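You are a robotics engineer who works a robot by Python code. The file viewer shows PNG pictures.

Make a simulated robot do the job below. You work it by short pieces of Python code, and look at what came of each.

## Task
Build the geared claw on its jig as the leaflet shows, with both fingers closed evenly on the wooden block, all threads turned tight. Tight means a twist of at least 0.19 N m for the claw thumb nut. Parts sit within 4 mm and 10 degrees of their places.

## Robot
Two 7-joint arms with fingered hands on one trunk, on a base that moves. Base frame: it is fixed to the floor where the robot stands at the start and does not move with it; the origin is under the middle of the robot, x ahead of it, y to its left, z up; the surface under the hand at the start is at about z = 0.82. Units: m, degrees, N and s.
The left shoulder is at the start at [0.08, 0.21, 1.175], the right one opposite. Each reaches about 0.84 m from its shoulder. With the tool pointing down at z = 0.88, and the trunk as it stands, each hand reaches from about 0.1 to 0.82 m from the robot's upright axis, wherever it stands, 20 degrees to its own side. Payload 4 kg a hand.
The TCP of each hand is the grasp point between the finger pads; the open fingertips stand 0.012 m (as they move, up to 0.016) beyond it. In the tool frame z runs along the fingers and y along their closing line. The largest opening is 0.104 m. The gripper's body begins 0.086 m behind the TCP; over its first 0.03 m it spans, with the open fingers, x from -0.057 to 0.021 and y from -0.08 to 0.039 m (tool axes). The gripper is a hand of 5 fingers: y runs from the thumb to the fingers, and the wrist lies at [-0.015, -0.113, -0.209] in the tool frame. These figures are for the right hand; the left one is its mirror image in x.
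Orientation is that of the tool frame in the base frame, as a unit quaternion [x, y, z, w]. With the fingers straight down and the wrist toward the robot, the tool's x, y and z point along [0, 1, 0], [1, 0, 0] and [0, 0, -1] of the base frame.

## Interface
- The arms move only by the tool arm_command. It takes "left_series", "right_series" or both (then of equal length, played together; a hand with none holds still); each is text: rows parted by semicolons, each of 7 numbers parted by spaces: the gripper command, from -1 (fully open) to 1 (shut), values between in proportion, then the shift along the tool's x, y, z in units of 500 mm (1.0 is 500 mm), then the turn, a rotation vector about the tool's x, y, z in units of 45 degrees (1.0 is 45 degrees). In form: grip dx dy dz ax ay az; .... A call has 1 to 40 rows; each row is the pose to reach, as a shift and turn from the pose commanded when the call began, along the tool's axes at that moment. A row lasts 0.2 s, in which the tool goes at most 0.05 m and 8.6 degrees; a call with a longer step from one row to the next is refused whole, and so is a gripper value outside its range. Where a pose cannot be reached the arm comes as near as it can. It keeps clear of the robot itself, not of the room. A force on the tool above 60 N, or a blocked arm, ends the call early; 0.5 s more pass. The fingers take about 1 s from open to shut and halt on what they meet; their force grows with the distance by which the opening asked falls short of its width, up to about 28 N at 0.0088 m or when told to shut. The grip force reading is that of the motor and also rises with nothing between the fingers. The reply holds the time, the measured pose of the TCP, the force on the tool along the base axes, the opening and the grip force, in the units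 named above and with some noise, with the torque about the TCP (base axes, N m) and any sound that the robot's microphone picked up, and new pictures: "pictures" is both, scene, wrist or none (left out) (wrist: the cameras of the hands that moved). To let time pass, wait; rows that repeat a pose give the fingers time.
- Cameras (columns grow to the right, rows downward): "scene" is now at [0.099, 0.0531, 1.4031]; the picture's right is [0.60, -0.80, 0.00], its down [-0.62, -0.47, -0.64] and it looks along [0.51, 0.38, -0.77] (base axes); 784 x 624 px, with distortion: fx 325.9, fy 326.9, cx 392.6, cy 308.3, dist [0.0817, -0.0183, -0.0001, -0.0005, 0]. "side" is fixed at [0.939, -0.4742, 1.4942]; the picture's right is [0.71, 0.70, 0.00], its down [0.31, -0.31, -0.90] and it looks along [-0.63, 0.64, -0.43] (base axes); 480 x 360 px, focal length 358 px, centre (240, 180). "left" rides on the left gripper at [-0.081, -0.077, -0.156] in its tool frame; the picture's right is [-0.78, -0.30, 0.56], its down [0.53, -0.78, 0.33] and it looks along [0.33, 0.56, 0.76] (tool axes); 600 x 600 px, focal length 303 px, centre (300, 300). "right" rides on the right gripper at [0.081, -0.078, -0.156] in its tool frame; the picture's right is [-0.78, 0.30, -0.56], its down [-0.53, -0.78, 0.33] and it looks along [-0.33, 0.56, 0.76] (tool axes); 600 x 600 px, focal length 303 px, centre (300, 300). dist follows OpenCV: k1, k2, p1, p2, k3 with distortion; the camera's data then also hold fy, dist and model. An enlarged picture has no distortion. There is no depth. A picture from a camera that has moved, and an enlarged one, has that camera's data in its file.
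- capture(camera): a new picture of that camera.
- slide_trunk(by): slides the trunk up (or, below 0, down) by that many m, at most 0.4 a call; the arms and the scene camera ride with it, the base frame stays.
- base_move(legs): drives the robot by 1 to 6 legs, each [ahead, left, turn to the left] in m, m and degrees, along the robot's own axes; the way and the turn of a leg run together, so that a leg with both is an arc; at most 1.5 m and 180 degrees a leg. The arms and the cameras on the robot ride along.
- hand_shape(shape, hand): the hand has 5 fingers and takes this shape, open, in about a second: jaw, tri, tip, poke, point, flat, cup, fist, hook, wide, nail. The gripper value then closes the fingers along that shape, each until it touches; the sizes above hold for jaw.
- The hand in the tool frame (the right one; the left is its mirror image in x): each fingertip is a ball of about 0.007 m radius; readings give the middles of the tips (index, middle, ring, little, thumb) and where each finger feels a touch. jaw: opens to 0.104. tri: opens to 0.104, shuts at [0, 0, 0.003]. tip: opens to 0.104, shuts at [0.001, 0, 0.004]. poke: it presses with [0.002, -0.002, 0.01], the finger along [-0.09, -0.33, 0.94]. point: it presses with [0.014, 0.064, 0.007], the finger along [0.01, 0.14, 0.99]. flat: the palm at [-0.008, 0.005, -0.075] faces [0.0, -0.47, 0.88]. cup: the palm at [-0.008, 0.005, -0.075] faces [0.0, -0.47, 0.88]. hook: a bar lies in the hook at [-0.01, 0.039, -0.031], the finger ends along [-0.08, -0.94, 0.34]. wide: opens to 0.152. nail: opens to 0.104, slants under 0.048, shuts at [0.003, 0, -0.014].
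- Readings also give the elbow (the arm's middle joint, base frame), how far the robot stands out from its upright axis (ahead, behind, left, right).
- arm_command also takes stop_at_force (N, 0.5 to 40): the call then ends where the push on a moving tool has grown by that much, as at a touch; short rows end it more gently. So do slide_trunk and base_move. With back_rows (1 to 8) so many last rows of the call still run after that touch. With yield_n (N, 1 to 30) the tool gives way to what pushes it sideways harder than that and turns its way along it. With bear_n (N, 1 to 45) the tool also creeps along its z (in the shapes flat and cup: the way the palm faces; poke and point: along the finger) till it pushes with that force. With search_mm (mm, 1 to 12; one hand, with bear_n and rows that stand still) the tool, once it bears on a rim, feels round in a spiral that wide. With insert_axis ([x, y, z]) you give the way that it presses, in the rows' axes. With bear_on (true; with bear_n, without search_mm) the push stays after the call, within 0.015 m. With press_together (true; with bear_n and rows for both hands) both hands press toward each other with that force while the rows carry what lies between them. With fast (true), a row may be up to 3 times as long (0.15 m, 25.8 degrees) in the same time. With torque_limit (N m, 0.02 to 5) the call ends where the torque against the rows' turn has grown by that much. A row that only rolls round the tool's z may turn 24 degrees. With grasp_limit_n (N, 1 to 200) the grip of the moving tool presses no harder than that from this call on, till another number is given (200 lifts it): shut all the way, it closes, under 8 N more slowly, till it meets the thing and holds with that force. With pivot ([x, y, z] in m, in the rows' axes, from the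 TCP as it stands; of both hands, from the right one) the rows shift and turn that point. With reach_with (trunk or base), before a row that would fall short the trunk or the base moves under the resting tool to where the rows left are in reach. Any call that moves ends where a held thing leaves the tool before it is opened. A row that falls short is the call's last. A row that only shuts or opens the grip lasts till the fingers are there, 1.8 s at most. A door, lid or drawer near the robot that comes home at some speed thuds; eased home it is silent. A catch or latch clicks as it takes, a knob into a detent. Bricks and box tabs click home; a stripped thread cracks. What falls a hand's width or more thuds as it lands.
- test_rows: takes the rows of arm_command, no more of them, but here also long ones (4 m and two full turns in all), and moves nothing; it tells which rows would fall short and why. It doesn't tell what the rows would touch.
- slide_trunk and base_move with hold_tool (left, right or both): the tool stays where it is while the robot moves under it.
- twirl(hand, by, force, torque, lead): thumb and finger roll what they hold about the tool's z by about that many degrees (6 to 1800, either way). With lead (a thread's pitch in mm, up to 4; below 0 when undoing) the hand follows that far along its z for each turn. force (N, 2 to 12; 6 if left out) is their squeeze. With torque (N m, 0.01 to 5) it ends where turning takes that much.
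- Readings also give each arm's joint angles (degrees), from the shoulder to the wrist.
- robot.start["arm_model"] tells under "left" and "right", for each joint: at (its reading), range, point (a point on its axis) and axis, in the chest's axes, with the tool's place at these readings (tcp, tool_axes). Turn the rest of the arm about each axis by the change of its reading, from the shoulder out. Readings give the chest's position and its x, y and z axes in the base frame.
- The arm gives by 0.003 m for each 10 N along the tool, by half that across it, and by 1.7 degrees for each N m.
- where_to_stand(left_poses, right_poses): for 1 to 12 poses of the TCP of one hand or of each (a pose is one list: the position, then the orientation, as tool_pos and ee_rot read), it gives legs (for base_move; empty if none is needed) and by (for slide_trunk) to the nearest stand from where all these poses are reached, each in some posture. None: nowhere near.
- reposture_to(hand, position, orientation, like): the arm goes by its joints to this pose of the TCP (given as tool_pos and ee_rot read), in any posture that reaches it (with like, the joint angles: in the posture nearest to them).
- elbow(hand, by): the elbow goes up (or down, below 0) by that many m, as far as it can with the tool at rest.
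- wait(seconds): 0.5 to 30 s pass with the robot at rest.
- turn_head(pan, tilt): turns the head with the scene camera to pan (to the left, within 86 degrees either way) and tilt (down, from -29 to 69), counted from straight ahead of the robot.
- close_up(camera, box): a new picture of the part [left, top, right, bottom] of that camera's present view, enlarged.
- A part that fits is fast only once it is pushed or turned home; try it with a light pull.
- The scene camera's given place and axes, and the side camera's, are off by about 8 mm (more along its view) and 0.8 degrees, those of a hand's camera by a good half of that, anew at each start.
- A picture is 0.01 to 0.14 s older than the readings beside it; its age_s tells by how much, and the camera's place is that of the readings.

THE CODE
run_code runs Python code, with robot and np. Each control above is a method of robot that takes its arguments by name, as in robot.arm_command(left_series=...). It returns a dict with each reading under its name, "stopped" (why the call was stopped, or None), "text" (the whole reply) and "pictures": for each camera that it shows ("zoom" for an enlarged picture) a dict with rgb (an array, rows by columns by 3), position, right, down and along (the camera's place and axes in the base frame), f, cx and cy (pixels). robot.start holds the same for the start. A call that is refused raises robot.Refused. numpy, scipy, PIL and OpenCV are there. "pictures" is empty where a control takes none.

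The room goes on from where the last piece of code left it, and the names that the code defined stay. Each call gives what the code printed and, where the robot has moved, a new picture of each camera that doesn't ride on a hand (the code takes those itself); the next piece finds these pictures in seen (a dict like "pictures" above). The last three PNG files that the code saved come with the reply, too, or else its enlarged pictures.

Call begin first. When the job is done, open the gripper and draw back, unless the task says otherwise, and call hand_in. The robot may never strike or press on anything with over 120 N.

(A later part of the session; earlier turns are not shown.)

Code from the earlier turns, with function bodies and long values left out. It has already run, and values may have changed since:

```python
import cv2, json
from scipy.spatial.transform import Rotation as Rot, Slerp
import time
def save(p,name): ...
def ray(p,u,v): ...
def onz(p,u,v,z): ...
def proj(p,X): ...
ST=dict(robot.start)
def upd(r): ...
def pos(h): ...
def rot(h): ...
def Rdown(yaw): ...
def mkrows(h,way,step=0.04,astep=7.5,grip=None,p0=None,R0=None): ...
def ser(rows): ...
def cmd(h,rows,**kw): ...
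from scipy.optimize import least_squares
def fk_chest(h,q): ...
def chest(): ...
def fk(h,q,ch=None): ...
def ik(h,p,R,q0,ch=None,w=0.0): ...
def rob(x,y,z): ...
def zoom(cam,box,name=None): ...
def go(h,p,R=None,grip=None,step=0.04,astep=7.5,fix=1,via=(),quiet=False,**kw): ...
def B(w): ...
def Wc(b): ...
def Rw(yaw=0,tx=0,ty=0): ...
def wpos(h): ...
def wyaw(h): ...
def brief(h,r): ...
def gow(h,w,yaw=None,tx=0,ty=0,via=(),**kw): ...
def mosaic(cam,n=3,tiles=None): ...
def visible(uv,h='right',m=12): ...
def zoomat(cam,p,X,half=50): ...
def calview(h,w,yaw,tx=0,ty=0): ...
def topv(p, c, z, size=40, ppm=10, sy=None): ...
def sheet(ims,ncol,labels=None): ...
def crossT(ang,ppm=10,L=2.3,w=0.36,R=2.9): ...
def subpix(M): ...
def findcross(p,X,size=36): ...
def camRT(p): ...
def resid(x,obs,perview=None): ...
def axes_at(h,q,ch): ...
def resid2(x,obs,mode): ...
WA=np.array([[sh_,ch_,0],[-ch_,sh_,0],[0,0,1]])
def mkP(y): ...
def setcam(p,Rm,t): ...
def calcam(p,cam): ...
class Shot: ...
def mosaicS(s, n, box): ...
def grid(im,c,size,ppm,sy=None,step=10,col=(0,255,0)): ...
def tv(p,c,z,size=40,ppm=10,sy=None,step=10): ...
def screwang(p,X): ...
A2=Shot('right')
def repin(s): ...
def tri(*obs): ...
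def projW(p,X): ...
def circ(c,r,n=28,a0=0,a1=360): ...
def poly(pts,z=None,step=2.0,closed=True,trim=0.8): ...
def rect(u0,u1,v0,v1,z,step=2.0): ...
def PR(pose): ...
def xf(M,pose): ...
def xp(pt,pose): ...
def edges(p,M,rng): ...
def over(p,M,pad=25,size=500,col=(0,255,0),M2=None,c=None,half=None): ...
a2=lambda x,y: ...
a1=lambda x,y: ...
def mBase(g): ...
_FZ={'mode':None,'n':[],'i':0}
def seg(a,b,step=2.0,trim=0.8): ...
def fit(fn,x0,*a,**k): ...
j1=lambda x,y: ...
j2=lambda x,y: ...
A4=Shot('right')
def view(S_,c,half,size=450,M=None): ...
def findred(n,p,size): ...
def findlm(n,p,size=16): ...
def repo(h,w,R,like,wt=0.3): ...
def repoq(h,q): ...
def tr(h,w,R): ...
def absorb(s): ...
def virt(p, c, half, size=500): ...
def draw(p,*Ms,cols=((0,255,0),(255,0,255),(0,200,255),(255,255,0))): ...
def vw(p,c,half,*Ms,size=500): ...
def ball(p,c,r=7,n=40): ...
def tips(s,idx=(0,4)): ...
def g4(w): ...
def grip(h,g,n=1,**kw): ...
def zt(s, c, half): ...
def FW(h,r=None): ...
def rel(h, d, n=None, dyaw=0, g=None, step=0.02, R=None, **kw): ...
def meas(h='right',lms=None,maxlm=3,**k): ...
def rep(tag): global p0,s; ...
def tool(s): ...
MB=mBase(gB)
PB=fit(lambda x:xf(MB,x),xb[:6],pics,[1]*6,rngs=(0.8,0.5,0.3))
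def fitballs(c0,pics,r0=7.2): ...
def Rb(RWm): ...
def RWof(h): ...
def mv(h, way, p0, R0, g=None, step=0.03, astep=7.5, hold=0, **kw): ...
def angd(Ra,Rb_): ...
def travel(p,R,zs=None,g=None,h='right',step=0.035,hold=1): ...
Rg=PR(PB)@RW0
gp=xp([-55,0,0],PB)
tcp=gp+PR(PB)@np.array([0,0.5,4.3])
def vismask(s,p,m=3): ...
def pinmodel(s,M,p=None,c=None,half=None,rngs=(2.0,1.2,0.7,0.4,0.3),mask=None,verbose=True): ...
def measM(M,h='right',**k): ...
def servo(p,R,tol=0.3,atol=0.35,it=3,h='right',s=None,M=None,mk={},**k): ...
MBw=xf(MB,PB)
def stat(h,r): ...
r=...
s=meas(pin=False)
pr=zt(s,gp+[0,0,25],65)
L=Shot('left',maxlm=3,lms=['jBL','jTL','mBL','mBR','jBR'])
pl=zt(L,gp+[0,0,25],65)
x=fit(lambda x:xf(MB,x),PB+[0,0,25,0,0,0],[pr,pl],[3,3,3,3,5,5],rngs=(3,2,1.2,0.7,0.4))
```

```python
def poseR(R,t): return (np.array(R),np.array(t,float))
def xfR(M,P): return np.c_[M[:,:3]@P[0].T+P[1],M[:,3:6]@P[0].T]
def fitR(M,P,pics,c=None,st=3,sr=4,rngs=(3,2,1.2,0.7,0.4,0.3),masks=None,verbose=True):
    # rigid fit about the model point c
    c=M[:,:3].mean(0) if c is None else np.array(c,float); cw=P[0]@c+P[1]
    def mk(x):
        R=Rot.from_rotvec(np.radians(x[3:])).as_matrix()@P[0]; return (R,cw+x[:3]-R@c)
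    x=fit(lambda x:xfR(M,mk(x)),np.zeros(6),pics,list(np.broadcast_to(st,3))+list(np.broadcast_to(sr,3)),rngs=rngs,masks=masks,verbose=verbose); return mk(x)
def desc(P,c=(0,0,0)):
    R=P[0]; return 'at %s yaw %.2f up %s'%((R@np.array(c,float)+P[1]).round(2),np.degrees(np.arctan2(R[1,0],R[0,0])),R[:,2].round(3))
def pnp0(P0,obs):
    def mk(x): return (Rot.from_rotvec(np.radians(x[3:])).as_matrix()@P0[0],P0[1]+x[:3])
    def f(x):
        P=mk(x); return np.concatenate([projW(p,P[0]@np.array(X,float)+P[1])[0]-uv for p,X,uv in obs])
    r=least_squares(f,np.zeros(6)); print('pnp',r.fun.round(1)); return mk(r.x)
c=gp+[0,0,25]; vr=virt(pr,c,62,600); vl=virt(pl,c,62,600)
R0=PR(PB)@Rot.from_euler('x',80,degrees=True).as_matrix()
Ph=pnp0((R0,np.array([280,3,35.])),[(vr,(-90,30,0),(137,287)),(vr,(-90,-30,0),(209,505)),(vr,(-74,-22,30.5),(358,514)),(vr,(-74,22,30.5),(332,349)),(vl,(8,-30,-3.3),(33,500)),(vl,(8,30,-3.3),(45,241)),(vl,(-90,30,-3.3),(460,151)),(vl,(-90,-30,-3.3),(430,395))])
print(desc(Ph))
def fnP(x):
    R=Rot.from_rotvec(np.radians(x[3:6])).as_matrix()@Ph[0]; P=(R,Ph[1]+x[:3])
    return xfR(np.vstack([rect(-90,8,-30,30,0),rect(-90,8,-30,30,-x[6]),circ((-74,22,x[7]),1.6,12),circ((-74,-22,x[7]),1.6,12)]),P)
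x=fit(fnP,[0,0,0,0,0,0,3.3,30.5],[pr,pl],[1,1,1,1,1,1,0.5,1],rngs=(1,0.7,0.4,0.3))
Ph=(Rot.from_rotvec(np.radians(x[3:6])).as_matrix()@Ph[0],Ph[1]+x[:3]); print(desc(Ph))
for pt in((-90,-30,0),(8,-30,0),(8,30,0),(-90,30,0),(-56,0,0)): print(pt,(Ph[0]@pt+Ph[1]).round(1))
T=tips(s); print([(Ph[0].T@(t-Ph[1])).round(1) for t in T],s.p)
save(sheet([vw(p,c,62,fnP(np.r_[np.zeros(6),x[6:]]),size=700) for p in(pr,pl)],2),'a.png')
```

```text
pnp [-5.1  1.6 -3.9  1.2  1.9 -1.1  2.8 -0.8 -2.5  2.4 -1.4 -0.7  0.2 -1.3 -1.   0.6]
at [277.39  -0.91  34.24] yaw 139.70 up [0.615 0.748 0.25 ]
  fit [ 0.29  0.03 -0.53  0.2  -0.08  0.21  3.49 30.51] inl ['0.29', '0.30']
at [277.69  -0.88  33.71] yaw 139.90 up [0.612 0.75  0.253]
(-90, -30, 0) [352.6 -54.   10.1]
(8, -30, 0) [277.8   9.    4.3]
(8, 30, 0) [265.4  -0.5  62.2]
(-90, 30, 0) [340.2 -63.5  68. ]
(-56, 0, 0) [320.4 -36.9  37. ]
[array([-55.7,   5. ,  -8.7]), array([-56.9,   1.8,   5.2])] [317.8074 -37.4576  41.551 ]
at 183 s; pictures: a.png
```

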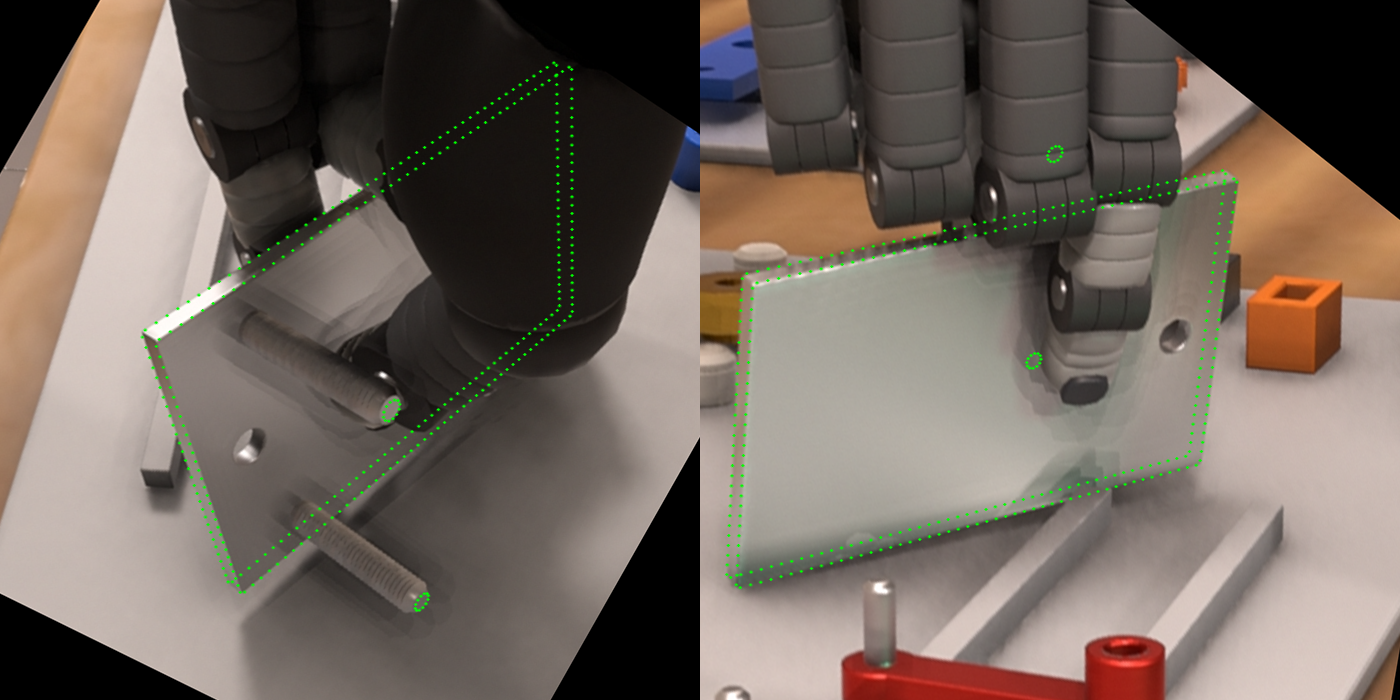

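```python
MB2=np.vstack([rect(-90,8,-30,30,0),rect(-90,8,-30,30,-3.5),circ((-74,22,30.5),1.6,12),circ((-74,-22,30.5),1.6,12)])
def Lshot(lms=['jBL','jTL','jBR','mBL','mBR','rBL'],maxlm=3): return Shot('left',maxlm=maxlm,lms=lms,verbose=False)
def rel2tool(P,s): return (s.Rt.T@P[0],s.Rt.T@(P[1]-s.p))
def fromtool(Pt,s): return (s.Rt@Pt[0],s.Rt@Pt[1]+s.p)
Pt=rel2tool(Ph,s); print('in tool',desc(Pt,(-56,0,0)),Pt[0][:,0].round(3))
def look_plate(half=65,show=True):
    global Pt,Ph,s
    s=meas(pin=False); P=fromtool(Pt,s); c=P[0]@[-41,0,0]+P[1]
    pr=zt(s,c,half); L=Lshot(); pl=zt(L,c,half)
    Ph=fitR(MB2,P,[pr,pl],c=(-56,0,0),st=2,sr=5,rngs=(4,2.5,1.5,1,0.6,0.4)); Pt=rel2tool(Ph,s); print('in tool',desc(Pt,(-56,0,0)),Pt[0][:,0].round(3),'| W',desc(Ph,(-56,0,0)))
    if show: save(sheet([vw(p,c,half-3,xfR(MB2,Ph),size=550) for p in(pr,pl)],2),'a.png')
r=rel('right',[0,0,8],n=4,hold=2); stat('right',r); look_plate()
r=upd(robot.wait(seconds=5)); stat('right',r); look_plate()
```

```text
in tool at [ 1.01 -2.67  4.43] yaw 172.78 up [-0.116 -0.935 -0.335] [-0.992  0.126 -0.009]
  F [ 0.3 -0.6 -0.8] T [-0.03 -0.    0.01] open 0.0085 gf 12.2 touch [(0, [1.4, 2.3, 0.6]), (4, [0.9, -1.8, 0.6])] z [318.  -36.9  49.4] 
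  fit [ 0.32 -0.79 -0.33 -3.91  0.21 -1.96] inl ['0.20', '0.13']
in tool at [ 1.78 -2.4   4.84] yaw 174.68 up [-0.098 -0.955 -0.281] [-0.995  0.093  0.031] | W at [320.45 -36.85  42.68] yaw 138.24 up [0.637 0.744 0.202]
  F [ 0.   0.  -0.8] T [-0.   -0.01  0.02] open 0.0084 gf 12.3 touch [(0, [1.5, 2.0, 0.9]), (4, [1.1, -2.1, 1.1])] z [318.  -36.9  49.2] 
  fit [ 0.56 -0.58 -0.36 -1.78 -1.12 -0.75] inl ['0.23', '0.28']
in tool at [ 2.56 -2.44  5.26] yaw 175.52 up [-0.093 -0.958 -0.27 ] [-0.995  0.078  0.065] | W at [321.16 -37.38  42.11] yaw 137.54 up [0.643 0.742 0.191]
at 189 s; pictures: scene, side, a.png
```

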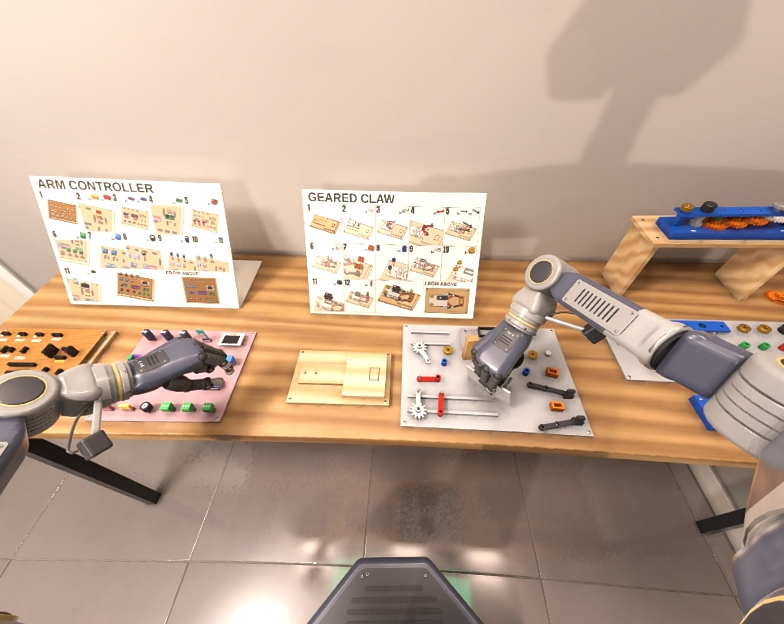

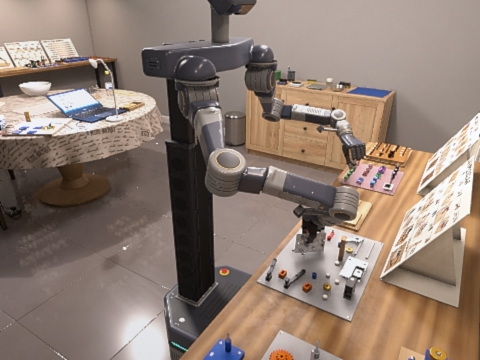

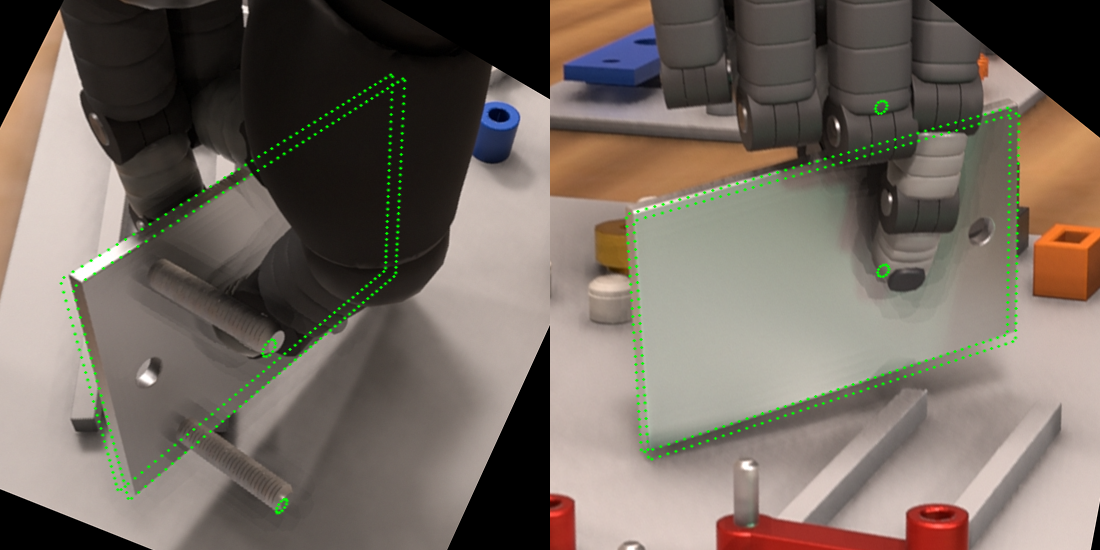

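```python
def score(M,pics,rg=0.4):
    t=0
    for p in pics:
        a,n,w,ppm=edges(p,M,rg*1.5); r=((projW(p,M[:,:3])[0]-a)*n).sum(1)/ppm; t+=(w*np.exp(-0.5*(r/(rg*0.5))**2)).mean()
    return t/len(pics)
def multifit(M,P,pics,c,axis,angs,st=2,sr=3,rngs=(2,1.2,0.7,0.4,0.3),shifts=((0,0,0),),masks=None):
    cw=P[0]@np.array(c,float)+P[1]; out=[]
    for a in angs:
      for d in shifts:
        R=Rot.from_rotvec(np.radians(a)*np.array(axis)).as_matrix()@P[0]
        Q=fitR(M,(R,cw+np.array(d)-R@np.array(c,float)),pics,c,st,sr,rngs,masks=masks,verbose=False); out.append((score(xfR(M,Q),pics),a,Q))
    out.sort(key=lambda o:-o[0]); print('  multifit',[(round(float(o[0]),2),float(o[1])) for o in out[:4]]); return out[0][2]
def look_plate(half=65,angs=(-9,-6,-3,0,3,6,9),M=None):
    global Pt,Ph,s,pr,pl
    M=MB2 if M is None else M
    s=meas(pin=False); P=fromtool(Pt,s); c=P[0]@[-41,0,0]+P[1]
    pr=zt(s,c,half); L=Lshot(); pl=zt(L,c,half)
    Ph=multifit(M,P,[pr,pl],(-56,0,0),s.Rt[:,1],angs); Pt=rel2tool(Ph,s); print('in tool',desc(Pt,(-56,0,0)),Pt[0][:,0].round(3),'| W',desc(Ph,(-56,0,0)))
    print([(Ph[0]@pt+Ph[1]).round(1) for pt in((-90,-30,-3.5),(8,-30,-3.5))])
    save(sheet([vw(p,c,half-3,xfR(M,Ph),size=550) for p in(pr,pl)],2),'a.png')
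look_plate()
```

```text
multifit [(0.34, 3.0), (0.33, 0.0), (0.24, -3.0), (0.21, -6.0)]
in tool at [ 2.44 -2.36  5.37] yaw 175.39 up [-0.096 -0.957 -0.273] [-0.994  0.08   0.069] | W at [321.01 -37.36  41.99] yaw 137.70 up [0.64  0.744 0.194]
[array([350.7, -61.1,  17. ]), array([278.9,   4.3,   3.2])]
at 189 s; pictures: a.png
```

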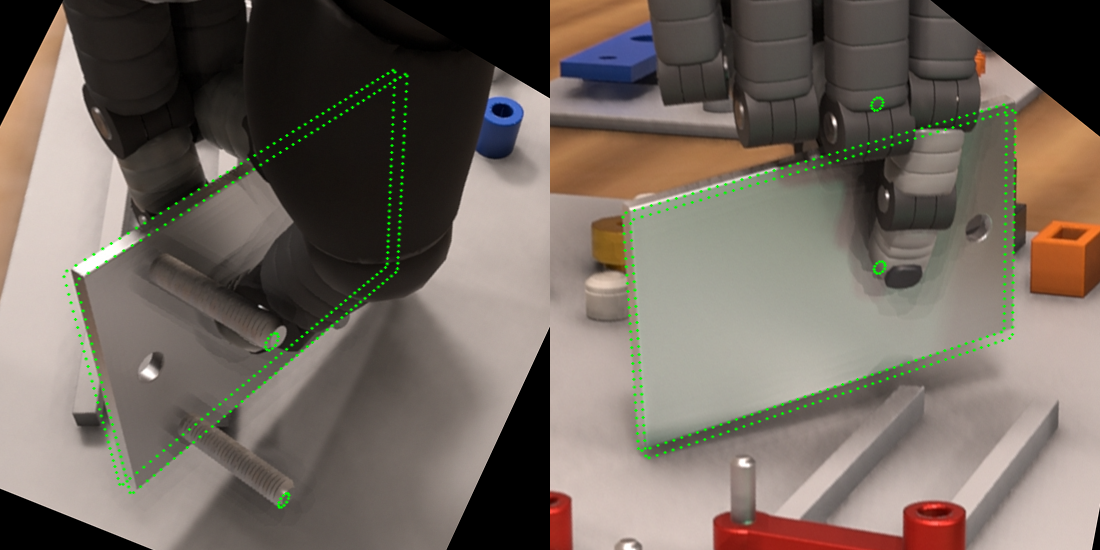

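```python
def psdf(poly_,xy):
    a=poly_; b=np.roll(a,-1,0); e=b-a; w=xy[:,None,:]-a[None]
    t=np.clip((w*e).sum(2)/(e*e).sum(1),0,1); d=np.sqrt(((w-t[...,None]*e)**2).sum(2).min(1))
    c=((a[:,1]>xy[:,1:2])!=(b[:,1]>xy[:,1:2]))&(xy[:,0:1]<a[:,0]+e[:,0]*(xy[:,1:2]-a[:,1])/np.where(abs(e[:,1])<1e-9,1e-9,e[:,1]))
    return np.where(c.sum(1)%2==1,-d,d)
def Box(x0,x1,y0,y1,z0,z1,**k): return dict(t='p',p=np.array([(x0,y0),(x1,y0),(x1,y1),(x0,y1)],float),z=(z0,z1),**k)
def Bar(a,b,w,z0,z1,**k):
    a=np.array(a,float);b=np.array(b,float);d=(b-a)/np.linalg.norm(b-a);n=np.array([-d[1],d[0]])*w/2
    return dict(t='p',p=np.array([a-n,b-n,b+n,a+n]),z=(z0,z1),**k)
def Pri(p,z0,z1,**k): return dict(t='p',p=np.array(p,float),z=(z0,z1),**k)
def Cyl(x,y,r,z0,z1,**k): return dict(t='c',c=np.array([x,y],float),r=r,z=(z0,z1),**k)
def Pin(x,y,r,z0,z1,ch=1.2,rt=1.5): return [Cyl(x,y,r,z0,z1-ch,top=False),Cyl(x,y,rt,z1-ch,z1,bot=False,side=False)]
def sd1(q,X):
    lo=(q['c']-q['r']) if q['t']=='c' else q['p'].min(0); hi=(q['c']+q['r']) if q['t']=='c' else q['p'].max(0)
    dz=np.maximum(q['z'][0]-X[:,2],X[:,2]-q['z'][1]); d=np.maximum(dz,np.maximum(lo-X[:,:2],X[:,:2]-hi).max(1)); k=d<1
    if k.any(): d[k]=np.maximum(dz[k],np.linalg.norm(X[k,:2]-q['c'],axis=1)-q['r'] if q['t']=='c' else psdf(q['p'],X[k,:2]))
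    return d
def sdf(part,X):
    d=np.min([sd1(q,X) for q in part if not q.get('neg')],0)
    for q in part:
        if q.get('neg'): d=np.maximum(d,-sd1(dict(q,z=(q['z'][0]-1,q['z'][1]+1)),X))
    return d
def samples(part,cam,step=1.5):
    o=[]
    for q in part:
        if q.get('noedge'): continue
        z0,z1=q['z']; zs=([z1] if q.get('top',True) else [])+([z0] if q.get('bot',True) else [])
        if q['t']=='c':
            n=q.get('n',24 if q['r']>2.2 else 12)
            o+=[circ((*q['c'],z),q['r'],n) for z in zs]
            if q.get('side',True) and not q.get('neg'):
                d=cam[:2]-q['c']; d=d/np.linalg.norm(d); t=np.array([-d[1],d[0]])*q['r']
                o+=[seg((*(q['c']+sg*t),z0),(*(q['c']+sg*t),z1),step,0.5) for sg in(1,-1)]
        else:
            o+=[poly(q['p'],z,q.get('step',step),trim=q.get('trim',0.6)) for z in zs]
            if q.get('side',True): o+=[seg((*a,z0),(*a,z1),step,0.6) for a in q['p']]
    return np.vstack(o)
TS=np.r_[np.arange(0.4,8,0.4),np.arange(8,100,1.2)]
def capsd(X,a,b,r):
    e=b-a; t=np.clip((X-a)@e/(e@e),0,1); return np.linalg.norm(X-a-t[:,None]*e,axis=1)-r
def handcaps(s):
    f=np.array(ST['right_fingertips'])*1000+[0,0,0.8]; W=lambda v:s.p+s.Rt@np.array(v,float)
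    i,t=f[0],f[4]; ik_=np.array([3,0.55*i[1]+28,-50]); tk=np.array([0,0.7*t[1]-22,-42])
    C=[(i,i+[0,6,-16],8),(i+[0,6,-16],ik_,9.5),(ik_,[3,25,-100],11),(t,t+[0,-5,-16],8.5),(t+[0,-5,-16],tk,10.5),(tk+[0,0,-12],[-5,-50,-100],17),([-16,8,-36],[-16,35,-45],10),([-33,6,-45],[-33,32,-52],10),([-16,35,-45],[-16,25,-100],10)]
    return [(W(a),W(b),r) for a,b,r in C]
def seen_(part,P,M,camW,caps=(),others=()):
    cam=P[0].T@(camW-P[1]); d=cam-M[:,:3]; d/=np.linalg.norm(d,axis=1)[:,None]
    X=(M[:,None,:3]+TS[None,:,None]*d[:,None,:]).reshape(-1,3)
    ok=(sdf(part,X).reshape(len(M),-1).min(1)>-0.08)&(abs(sdf(part,M[:,:3]))<0.12)
    XW=X@P[0].T+P[1]
    if len(caps):
        X2=(M[:,None,:3]+np.arange(0,160,3.)[None,:,None]*d[:,None,:]).reshape(-1,3)@P[0].T+P[1]
        ok&=np.min([capsd(X2,*c) for c in caps],0).reshape(len(M),-1).min(1)>0
    for pa,Q in others: ok&=sdf(pa,(XW-Q[1])@Q[0]).reshape(len(M),-1).min(1)>-0.3
    return ok
def vis(part,P,p,caps=(),others=()):
    cw=Wc(p['position']); M=samples(part,P[0].T@(cw-P[1])); return xfR(M[seen_(part,P,M,cw,caps,others)],P)
def fitP(part,P,pics,c=(0,0,0),st=2,sr=3,rngs=(2,1.2,0.7,0.4,0.3),caps=(),others=(),g0=None,gs=None,verbose=True,full=False):
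    # part: list of solids, or a function of the sizes g
    gen=part if callable(part) else (lambda g:part); g0=np.array([] if g0 is None else g0,float)
    c=np.array(c,float); cw=P[0]@c+P[1]; sig=np.r_[np.broadcast_to(st,3),np.broadcast_to(sr,3),np.broadcast_to(gs if gs is not None else 0.5,len(g0))].astype(float)
    x0=np.r_[np.zeros(6),g0]; x=x0.copy(); fr=np.where(sig>0)[0]; cams=[Wc(p['position']) for p in pics]
    def mk(x):
        R=Rot.from_rotvec(np.radians(x[3:6])).as_matrix()@P[0]; return (R,cw+x[:3]-R@c)
    for ir,rg in enumerate(rngs):
        Q=mk(x); cp=[Q[0].T@(a-Q[1]) for a in cams]
        if ir==0 or len(g0) or ir==len(rngs)-2:
            _FZ.update(mode='rec',n=[]); Ms=[samples(gen(x[6:]),a) for a in cp]; _FZ['mode']=None
            oks=[seen_(gen(x[6:]),Q,M,a,caps,others) for M,a in zip(Ms,cams)]; Ms=[M[k] for M,k in zip(Ms,oks)]
        use=[i for i in range(len(pics)) if len(Ms[i])>3]
        E={i:edges(pics[i],xfR(Ms[i],Q),rg) for i in use}
        def rs(x):
            Q=mk(x); MM=Ms
            if len(g0):
                _FZ.update(mode='play',i=0); MM=[samples(gen(x[6:]),a)[k] for a,k in zip(cp,oks)]; _FZ['mode']=None
            return [((projW(pics[i],MM[i][:,:3]@Q[0].T+Q[1])[0]-E[i][0])*E[i][1]).sum(1)/E[i][3] for i in use]
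        w0=np.concatenate([E[i][2] for i in use]); r0=np.concatenate(rs(x))
        J=np.stack([(np.concatenate(rs(x+1e-3*np.eye(len(x))[k]))-r0)/1e-3 for k in fr],1); dx=np.zeros(len(fr))
        for it in range(6):
            r=r0+J@dx; W=w0/(1+(r/(rg*0.3))**2)**(1 if it else 0.5)
            Hs=J.T@(W[:,None]*J)/0.3**2+np.diag(1/sig[fr]**2); dx=dx-np.linalg.solve(Hs,J.T@(W*r)/0.3**2+(x[fr]+dx-x0[fr])/sig[fr]**2)
        x[fr]+=dx
    sc=[float((E[i][2]*np.exp(-0.5*(r/0.15)**2)).mean()) for i,r in zip(use,rs(x))]
    if verbose: print('  fitP',x[:6].round(2),x[6:].round(2) if len(g0) else '','score',np.round(sc,2),[len(M) for M in Ms])
    if full: return mk(x),x[6:],np.mean(sc)
    return mk(x)
def bestfit(part,P,pics,c,starts,**k):
    cw=P[0]@np.array(c,float)+P[1]; out=[]
    for d,rv in starts:
        R=Rot.from_rotvec(np.radians(np.array(rv,float))).as_matrix()@P[0]
        out.append(fitP(part,(R,cw+np.array(d,float)-R@np.array(c,float)),pics,c,verbose=False,full=True,**k))
    out.sort(key=lambda o:-o[2]); print('  best',np.round([o[2] for o in out],2)); return out[0][0]
def pBase(g=(3.5,2.75,11.1,3.0,30.5,3.2)):
    t,rp,hp,rs,hs,rh=g
    o=[Box(-90,8,-30,30,-t,0,step=2.5),Cyl(-80,0,rh,-t,0,neg=True),Cyl(-56,0,rh,-t,0,neg=True)]
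    for sg in(1,-1): o+=Pin(-32,15*sg,rp,0,hp)+Pin(-2,8*sg,rp,0,hp)+Pin(-74,22*sg,rs,0,hs,1.6,1.7)
    return o
t0=time.time()
P0=(PR(PB),PB[:3].copy())
P0,gb,_=fitP(pBase,P0,[A.T(-1) for A in(A2,A4)],(-41,0,0),1,1,(0.8,0.5,0.3),g0=[3.5,2.75,11.1,3.0,30.5,3.2],gs=0.5,full=True); print(desc(P0),time.time()-t0)
BASE=pBase(gb); caps=handcaps(s)
Ph=bestfit(BASE,Ph,[pr,pl],(-56,0,0),[((0,0,z),s.Rt[:,1]*a) for z in(0,1.5) for a in(-3,0,3)],caps=caps); Pt=rel2tool(Ph,s); print(desc(Pt,(-56,0,0)),desc(Ph,(-56,0,0)),time.time()-t0)
print([(Ph[0]@pt+Ph[1]).round(1) for pt in((-90,-30,-3.5),(8,-30,-3.5))])
c=Ph[0]@[-41,0,0]+Ph[1]
save(sheet([vw(p,c,62,vis(BASE,Ph,p,caps),size=550) for p in(pr,pl)],2),'a.png')
```

```text
fitP [-0.08 -0.09  0.34  0.01  0.12 -0.05] [ 3.53  2.9  10.99  2.93 30.56  3.26] score [0.68 0.56] [518, 538]
at [280.24   2.88   9.79] yaw 132.47 up [0.006 0.105 0.994] 2.0654542446136475
  best [0.39 0.29 0.29 0.28 0.27 0.27]
at [ 2.82 -2.81  3.31] yaw 175.68 up [-0.092 -0.956 -0.279] at [321.6  -37.12  44.04] yaw 137.42 up [0.641 0.741 0.2  ] 6.583128213882446
[array([351.3, -60.9,  19.1]), array([279.9,   4.8,   5.1])]
at 189 s; pictures: a.png
```

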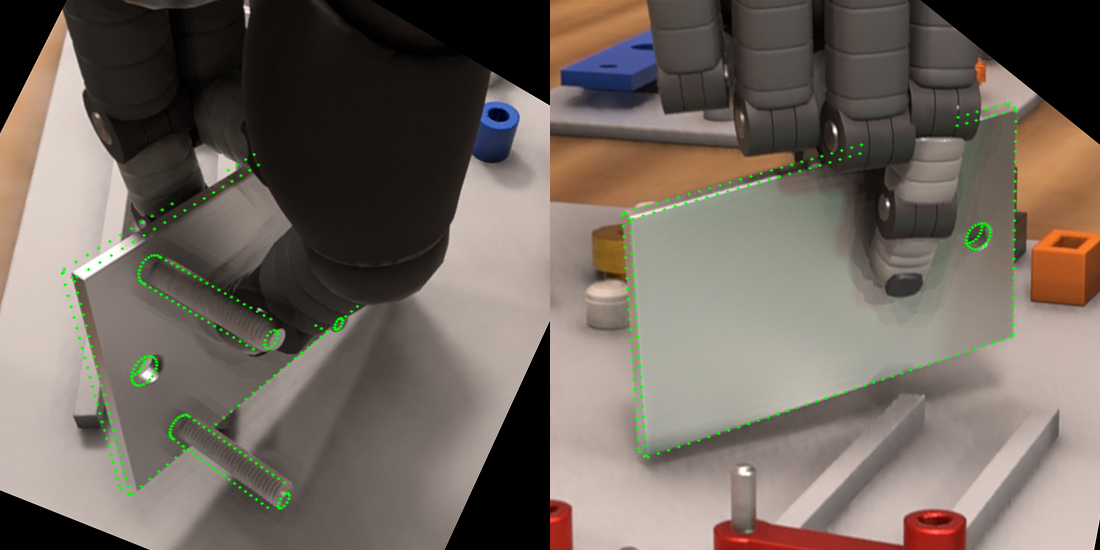

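```python
def look_plate(half=65,starts=None,pin=False):
    global Pt,Ph,s,pr,pl
    s=meas(pin=pin); P=fromtool(Pt,s); c=P[0]@[-41,0,0]+P[1]
    pr=zt(s,c,half); L=Lshot(); pl=zt(L,c,half); caps=handcaps(s)
    st=starts or [(P[0][:,2]*n,s.Rt[:,1]*a) for n in(-1.5,1.5) for a in(-10,-5,0,5,10)]
    Ph=bestfit(BASE,P,[pr,pl],(-56,0,0),st,caps=caps,rngs=(3,2,1.2,0.7,0.4)); Pt=rel2tool(Ph,s); print('in tool',desc(Pt,(-56,0,0)),Pt[0][:,0].round(3),'| W',desc(Ph,(-56,0,0)),Ph[0][:,0].round(3))
    print([(Ph[0]@pt+Ph[1]).round(1) for pt in((-90,-30,-3.5),(8,-30,-3.5))])
    save(sheet([vw(p,c,half-3,vis(BASE,Ph,p,caps),size=550) for p in(pr,pl)],2),'a.png')
r=grip('right',1,3,grasp_limit_n=20); stat('right',r)
r=rel('right',[0,0,10],n=3,hold=1); stat('right',r); look_plate()
```

```text
F [-0.3  0.1 -0.6] T [-0.01 -0.01 -0.02] open 0.0067 gf 19.6 touch [(0, [2.2, 2.5, -0.2]), (4, [0.7, -1.6, -0.7])] z [318.  -36.9  49.2] 
  F [ 0.5  0.7 -1.2] T [-0.01  0.01  0.02] open 0.0063 gf 20.6 touch [(0, [1.8, 2.0, 0.2]), (4, [1.2, -1.8, -0.5])] z [318.2 -36.5  59.9] 
  best [0.25 0.21 0.21 0.2  0.17 0.16 0.16 0.16 0.14 0.14]
in tool at [ 1.72 -2.27  3.29] yaw 173.84 up [-0.126 -0.978 -0.164] [-0.987  0.106  0.122] | W at [321.52 -38.07  55.31] yaw 139.47 up [0.636 0.768 0.081] [-0.746  0.638 -0.189]
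[array([350.6, -64.2,  32.1]), array([277.4,  -1.7,  13.6])]
at 191 s; pictures: scene, side, a.png
```

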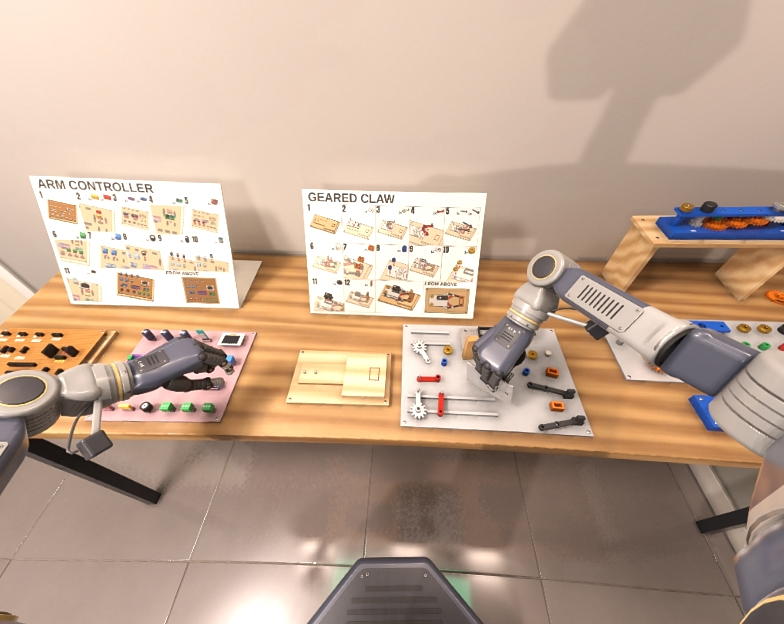

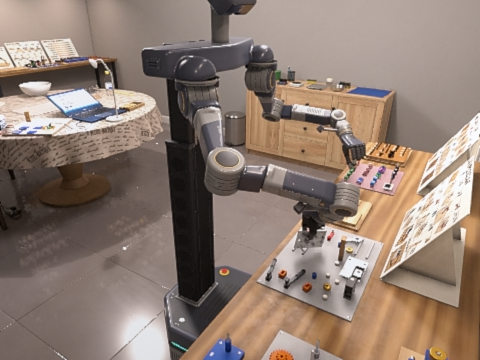

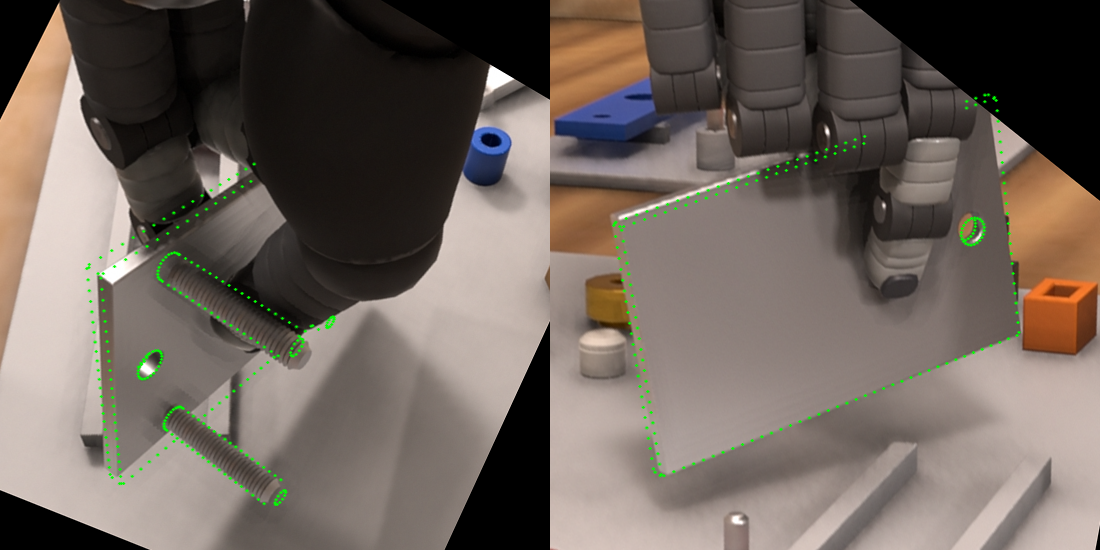

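```python
Ph=bestfit(BASE,Ph,[pr,pl],(-56,0,0),[(Ph[0][:,2]*n,Ph[0][:,0]*a) for n in(0,1.5) for a in(0,4,8)],caps=handcaps(s),rngs=(3,2,1.2,0.7,0.4),sr=6); Pt=rel2tool(Ph,s); print(desc(Pt,(-56,0,0)),Pt[0][:,0].round(3))
def toolfor(Pd,Pt):
    R=Pd[0]@Pt[0].T; return Pd[1]-R@Pt[1],R
def Rx(a): return Rot.from_euler('x',a,degrees=True).as_matrix()
def Ry(a): return Rot.from_euler('y',a,degrees=True).as_matrix()
def Rz(a): return Rot.from_euler('z',a,degrees=True).as_matrix()
def platepose(el,foot): R=Rx(el); return (R,np.array(foot,float)-R@np.array([0,-30,-3.5]))
pA,RA=toolfor(platepose(85,(319,-70,32)),Pt); pB,RB=toolfor(platepose(66,(319,-97,16)),Pt)
print(pA,RA[:,2],pB,RB[:,2])
Rmid=Rz(70)@RA
r=mv('right',[(s.p+[0,0,15],s.Rt),((s.p+[0,0,15]+pA)/2,Rmid),(pA,RA),(pB,RB)],s.p,s.Rt,hold=1); stat('right',r); print(ST['right_joint angles'])
look_plate(pin=True,starts=[(np.zeros(3),np.array([b,0,0])+RB[:,1]*a) for b in(-6,0,6) for a in(-8,-4,0,4)])
```

```text
best [0.42 0.42 0.38 0.38 0.38 0.38]
at [ 1.58 -2.22  2.46] yaw 172.81 up [-0.133 -0.988 -0.075] [-0.986  0.124  0.11 ]
[264.5596 -68.8368  64.817 ] [ 0.1104 -0.0119 -0.9938] [264.5596 -85.216   46.6504] [ 0.1104 -0.3348 -0.9358]
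  F [ 0.  -0.3 -0.9] T [ 0.01  0.01 -0.01] open 0.0063 gf 19.5 touch [(0, [2.1, 2.1, 1.1]), (4, [2.7, -1.6, -0.3])] z [262.5 -82.9  46.9] 
[43.0, 29.6, -77.2, 104.6, 11.0, -102.8, 44.7]
  best [0.21 0.21 0.21 0.19 0.19 0.16 0.15 0.14 0.14 0.13 0.13 0.13]
in tool at [ 1.25 -2.7   2.32] yaw 173.83 up [-0.122 -0.99  -0.072] [-0.975  0.105  0.196] | W at [261.47 -87.31  46.14] yaw -3.08 up [-0.017 -0.914  0.405] [ 0.996 -0.054 -0.078]
[array([224.9, -94.3,  20. ]), array([322.5, -99.6,  12.4])]
at 196 s; pictures: scene, side, a.png
```

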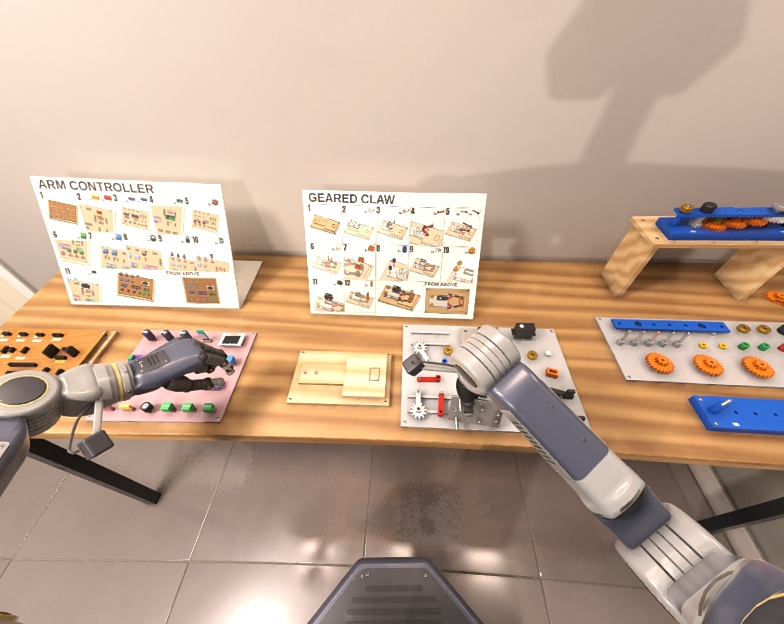

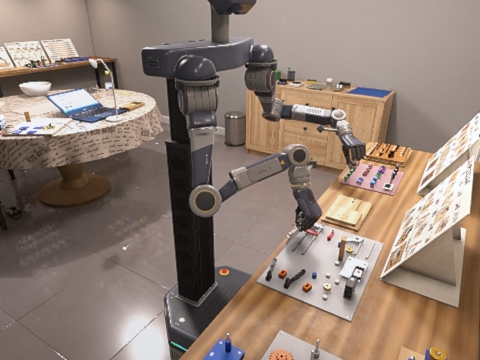

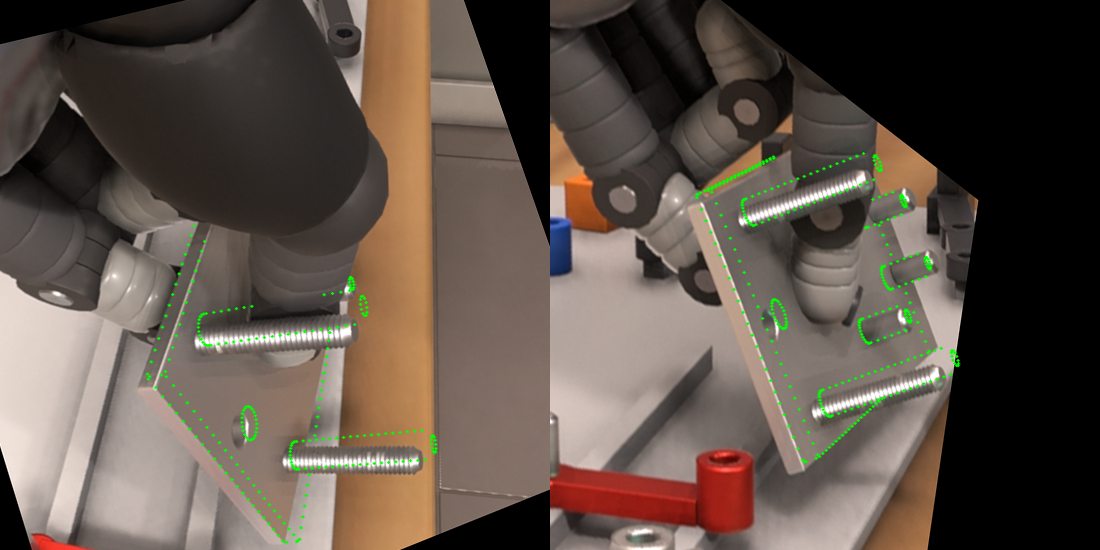

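```python
def tensor(p,sig):
    key=('_T',round(sig,1))
    if key not in p:
        if '_J' not in p:
            G=cv2.GaussianBlur(np.sqrt(p['rgb'].astype(np.float32)+10)*22,(0,0),1.0); gx=cv2.Sobel(G,cv2.CV_32F,1,0)/8; gy=cv2.Sobel(G,cv2.CV_32F,0,1)/8
            J=np.stack([(gx*gx).sum(2),(gx*gy).sum(2),(gy*gy).sum(2)],-1); m=J[...,0]+J[...,2]
            J=J/(m+16)[...,None]; J[cv2.erode((p['rgb'].sum(2)>0).astype(np.uint8),np.ones((9,9),np.uint8))==0]=0; p['_J']=J
        a=cv2.GaussianBlur(p['_J'],(0,0),sig); p[key]=a-0.6*cv2.GaussianBlur(p['_J'],(0,0),sig*3+3)
    return p[key]
def search(part,P,pics,c,st=2.5,sr=4,caps=(),others=(),N=500,its=14,seed=0):
    rng=np.random.default_rng(seed); c=np.array(c,float); cw=P[0]@c+P[1]
    Ms=[vis(part,P,p,caps,others) for p in pics]; Ms=[M[::max(1,len(M)//260)] for M in Ms]
    sg=np.r_[np.broadcast_to(st,3),np.broadcast_to(sr,3)].astype(float); mu=np.zeros(6); C=np.diag(sg**2)+1e-9*np.eye(6)
    for it in range(its):
        X=rng.multivariate_normal(mu,C,N); X[0]=mu; R=Rot.from_rotvec(np.radians(X[:,3:])).as_matrix(); sc=np.zeros(N)
        for p,M in zip(pics,Ms):
            if len(M)<4: continue
            uv,z=projW(p,M[:,:3]); t=projW(p,M[:,:3]+0.1*M[:,3:])[0]-uv; t/=np.linalg.norm(t,axis=1)[:,None]+1e-9; ppm=np.median(p['f']/z/1000)
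            T=tensor(p,max(1.0,ppm*(0.8 if it<its*0.4 else 0.4 if it<its*0.7 else 0.2)))
            Y=np.einsum('nij,mj->nmi',R,M[:,:3]-cw)+cw+X[:,None,:3]; u=projW(p,Y)[0]; h,w=T.shape[:2]
            v=T[np.clip(u[...,1].astype(int),0,h-1),np.clip(u[...,0].astype(int),0,w-1)]
            sc+=(v[...,0]*t[:,1]**2-2*v[...,1]*t[:,0]*t[:,1]+v[...,2]*t[:,0]**2).mean(1)
        k=np.argsort(-sc)[:N//14]; mu=X[k].mean(0); C=0.75*np.cov(X[k].T)+0.25*C*0.8+1e-9*np.eye(6)
    R=Rot.from_rotvec(np.radians(mu[3:])).as_matrix()@P[0]; return (R,cw+mu[:3]-R@c)
def locate(part,P,pics,c,st=2.5,sr=4,caps=(),others=(),n=3,verbose=True):
    out=[]
    for k in range(n):
        Q=search(part,P,pics,c,st,sr,caps,others,seed=k) if k<n-1 else P
        out.append(fitP(part,Q,pics,c,np.minimum(st,2),np.minimum(sr,3),(1.0,0.7,0.5,0.35) if k<n-1 else (2,1.2,0.7,0.5,0.35),caps,others,verbose=False,full=True))
    out.sort(key=lambda o:-o[2]); Q=out[0][0]; c=np.array(c,float)
    if verbose: print('  locate',np.round([o[2] for o in out],2),'moved',(Q[0]@c+Q[1]-P[0]@c-P[1]).round(2),angd(Q[0],P[0]).round(2))
    return Q
def show(part,P,pics,c,half,caps=(),size=550,name='a.png',others=(),extra=None):
    cw=P[0]@np.array(c,float)+P[1]
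    save(sheet([vw(p,cw,half,vis(part,P,p,caps,others),extra,size=size) for p in pics],len(pics)),name)
t0=time.time(); caps=handcaps(s)
Ph=locate(BASE,Ph,[pr,pl],(-56,0,0),3,4,caps); Pt=rel2tool(Ph,s); print(time.time()-t0,[o[0] for o in s.ob],desc(Ph,(-56,0,0)),Ph[0][:,0].round(3))
print([(Ph[0]@pt+Ph[1]).round(1) for pt in((-90,-30,-3.5),(8,-30,-3.5))],[(Ph[0].T@(t-Ph[1])).round(1) for t in tips(s)])
show(BASE,Ph,[pr,pl],(-41,0,0),60,caps)
```

```text
locate [0.51 0.51 0.22] moved [-0.55  0.7  -1.33] [ 1.21 -3.08 -3.4 ]
6.972585439682007 ['mBL', 'jBR', 'rBR'] at [260.92 -86.61  44.81] yaw -6.40 up [-0.093 -0.919  0.382] [ 0.993 -0.111 -0.026]
[array([225.5, -90.9,  16.7]), array([ 322.8, -101.9,   14.1])] [array([-56.2,   2.2,  -7. ]), array([-56.3,   1.2,   4.1])]
at 196 s; pictures: a.png
```

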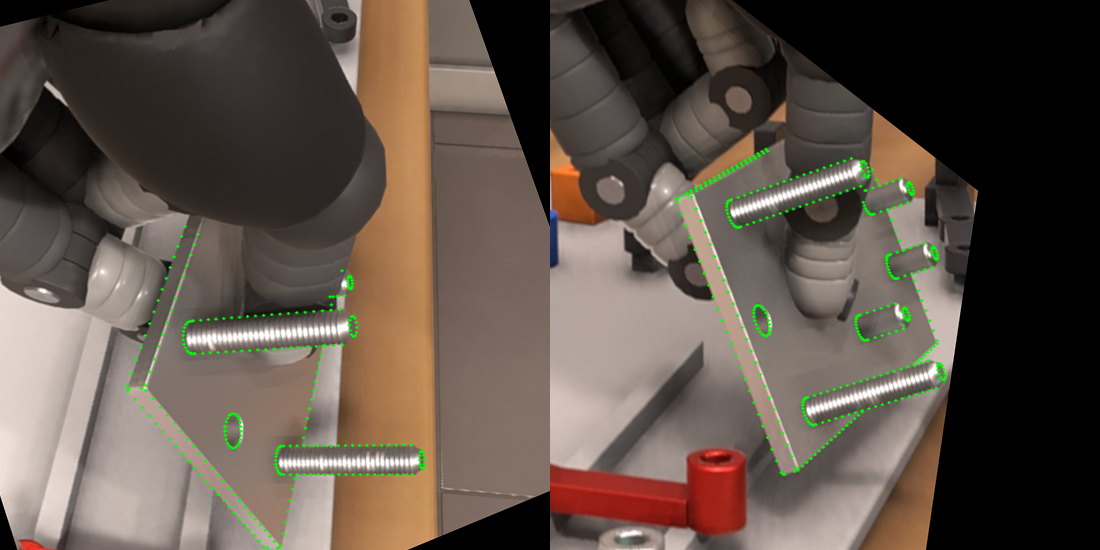

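```python
def look_plate(half=65,pin=True,c=(-56,0,0),P=None,st=2.5,sr=4):
    global Pt,Ph,s,pr,pl,caps
    s=meas(pin=pin); P=fromtool(Pt,s) if P is None else P; cw=P[0]@[-41,0,0]+P[1]
    pr=zt(s,cw,half); L=Lshot(); pl=zt(L,cw,half); caps=handcaps(s)
    Ph=locate(BASE,P,[pr,pl],c,st,sr,caps); Pt=rel2tool(Ph,s); print([o[0] for o in s.ob],'in tool',desc(Pt,c),'| W',desc(Ph,c),Ph[0][:,0].round(3))
    print('  corners',[(Ph[0]@pt+Ph[1]).round(1) for pt in((-90,-30,-3.5),(8,-30,-3.5),(8,30,-3.5),(-90,30,-3.5))])
    show(BASE,Ph,[pr,pl],(-41,0,0),half-3,caps)
pC,RC=toolfor(platepose(64,(320,-96,9)),Pt); pD,RD=toolfor(platepose(64,(320,-96,2.5)),Pt)
r=mv('right',[(pC,RC)],s.p,s.Rt,hold=1)
r=mv('right',[(pD,RD)],pC,RC,step=0.002,hold=2,stop_at_force=3); stat('right',r)
look_plate()
```

```text
F [-0.1  0.1 -0.5] T [ 0.02  0.01 -0.04] open 0.0063 gf 19.9 touch [(0, [1.6, 1.9, 1.2]), (4, [2.1, -1.9, 0.7])] z [266.9 -83.4  33.7] 
  locate [0.53 0.53 0.53] moved [-0.23  0.03  0.34] [-0.35  0.1   0.18]
['mBL', 'jBR', 'mBR'] in tool at [ 2.21 -1.79  2.9 ] yaw 177.80 up [-0.049 -0.997 -0.063] | W at [263.95 -86.28  31.88] yaw 0.32 up [ 0.004 -0.897  0.443] [1.    0.006 0.002]
  corners [array([230.1, -96.6,   3.4]), array([328.1, -96.1,   3.5]), array([327.8, -69.5,  57.3]), array([229.8, -70.1,  57.2])]
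at 198 s; pictures: scene, side, a.png
```

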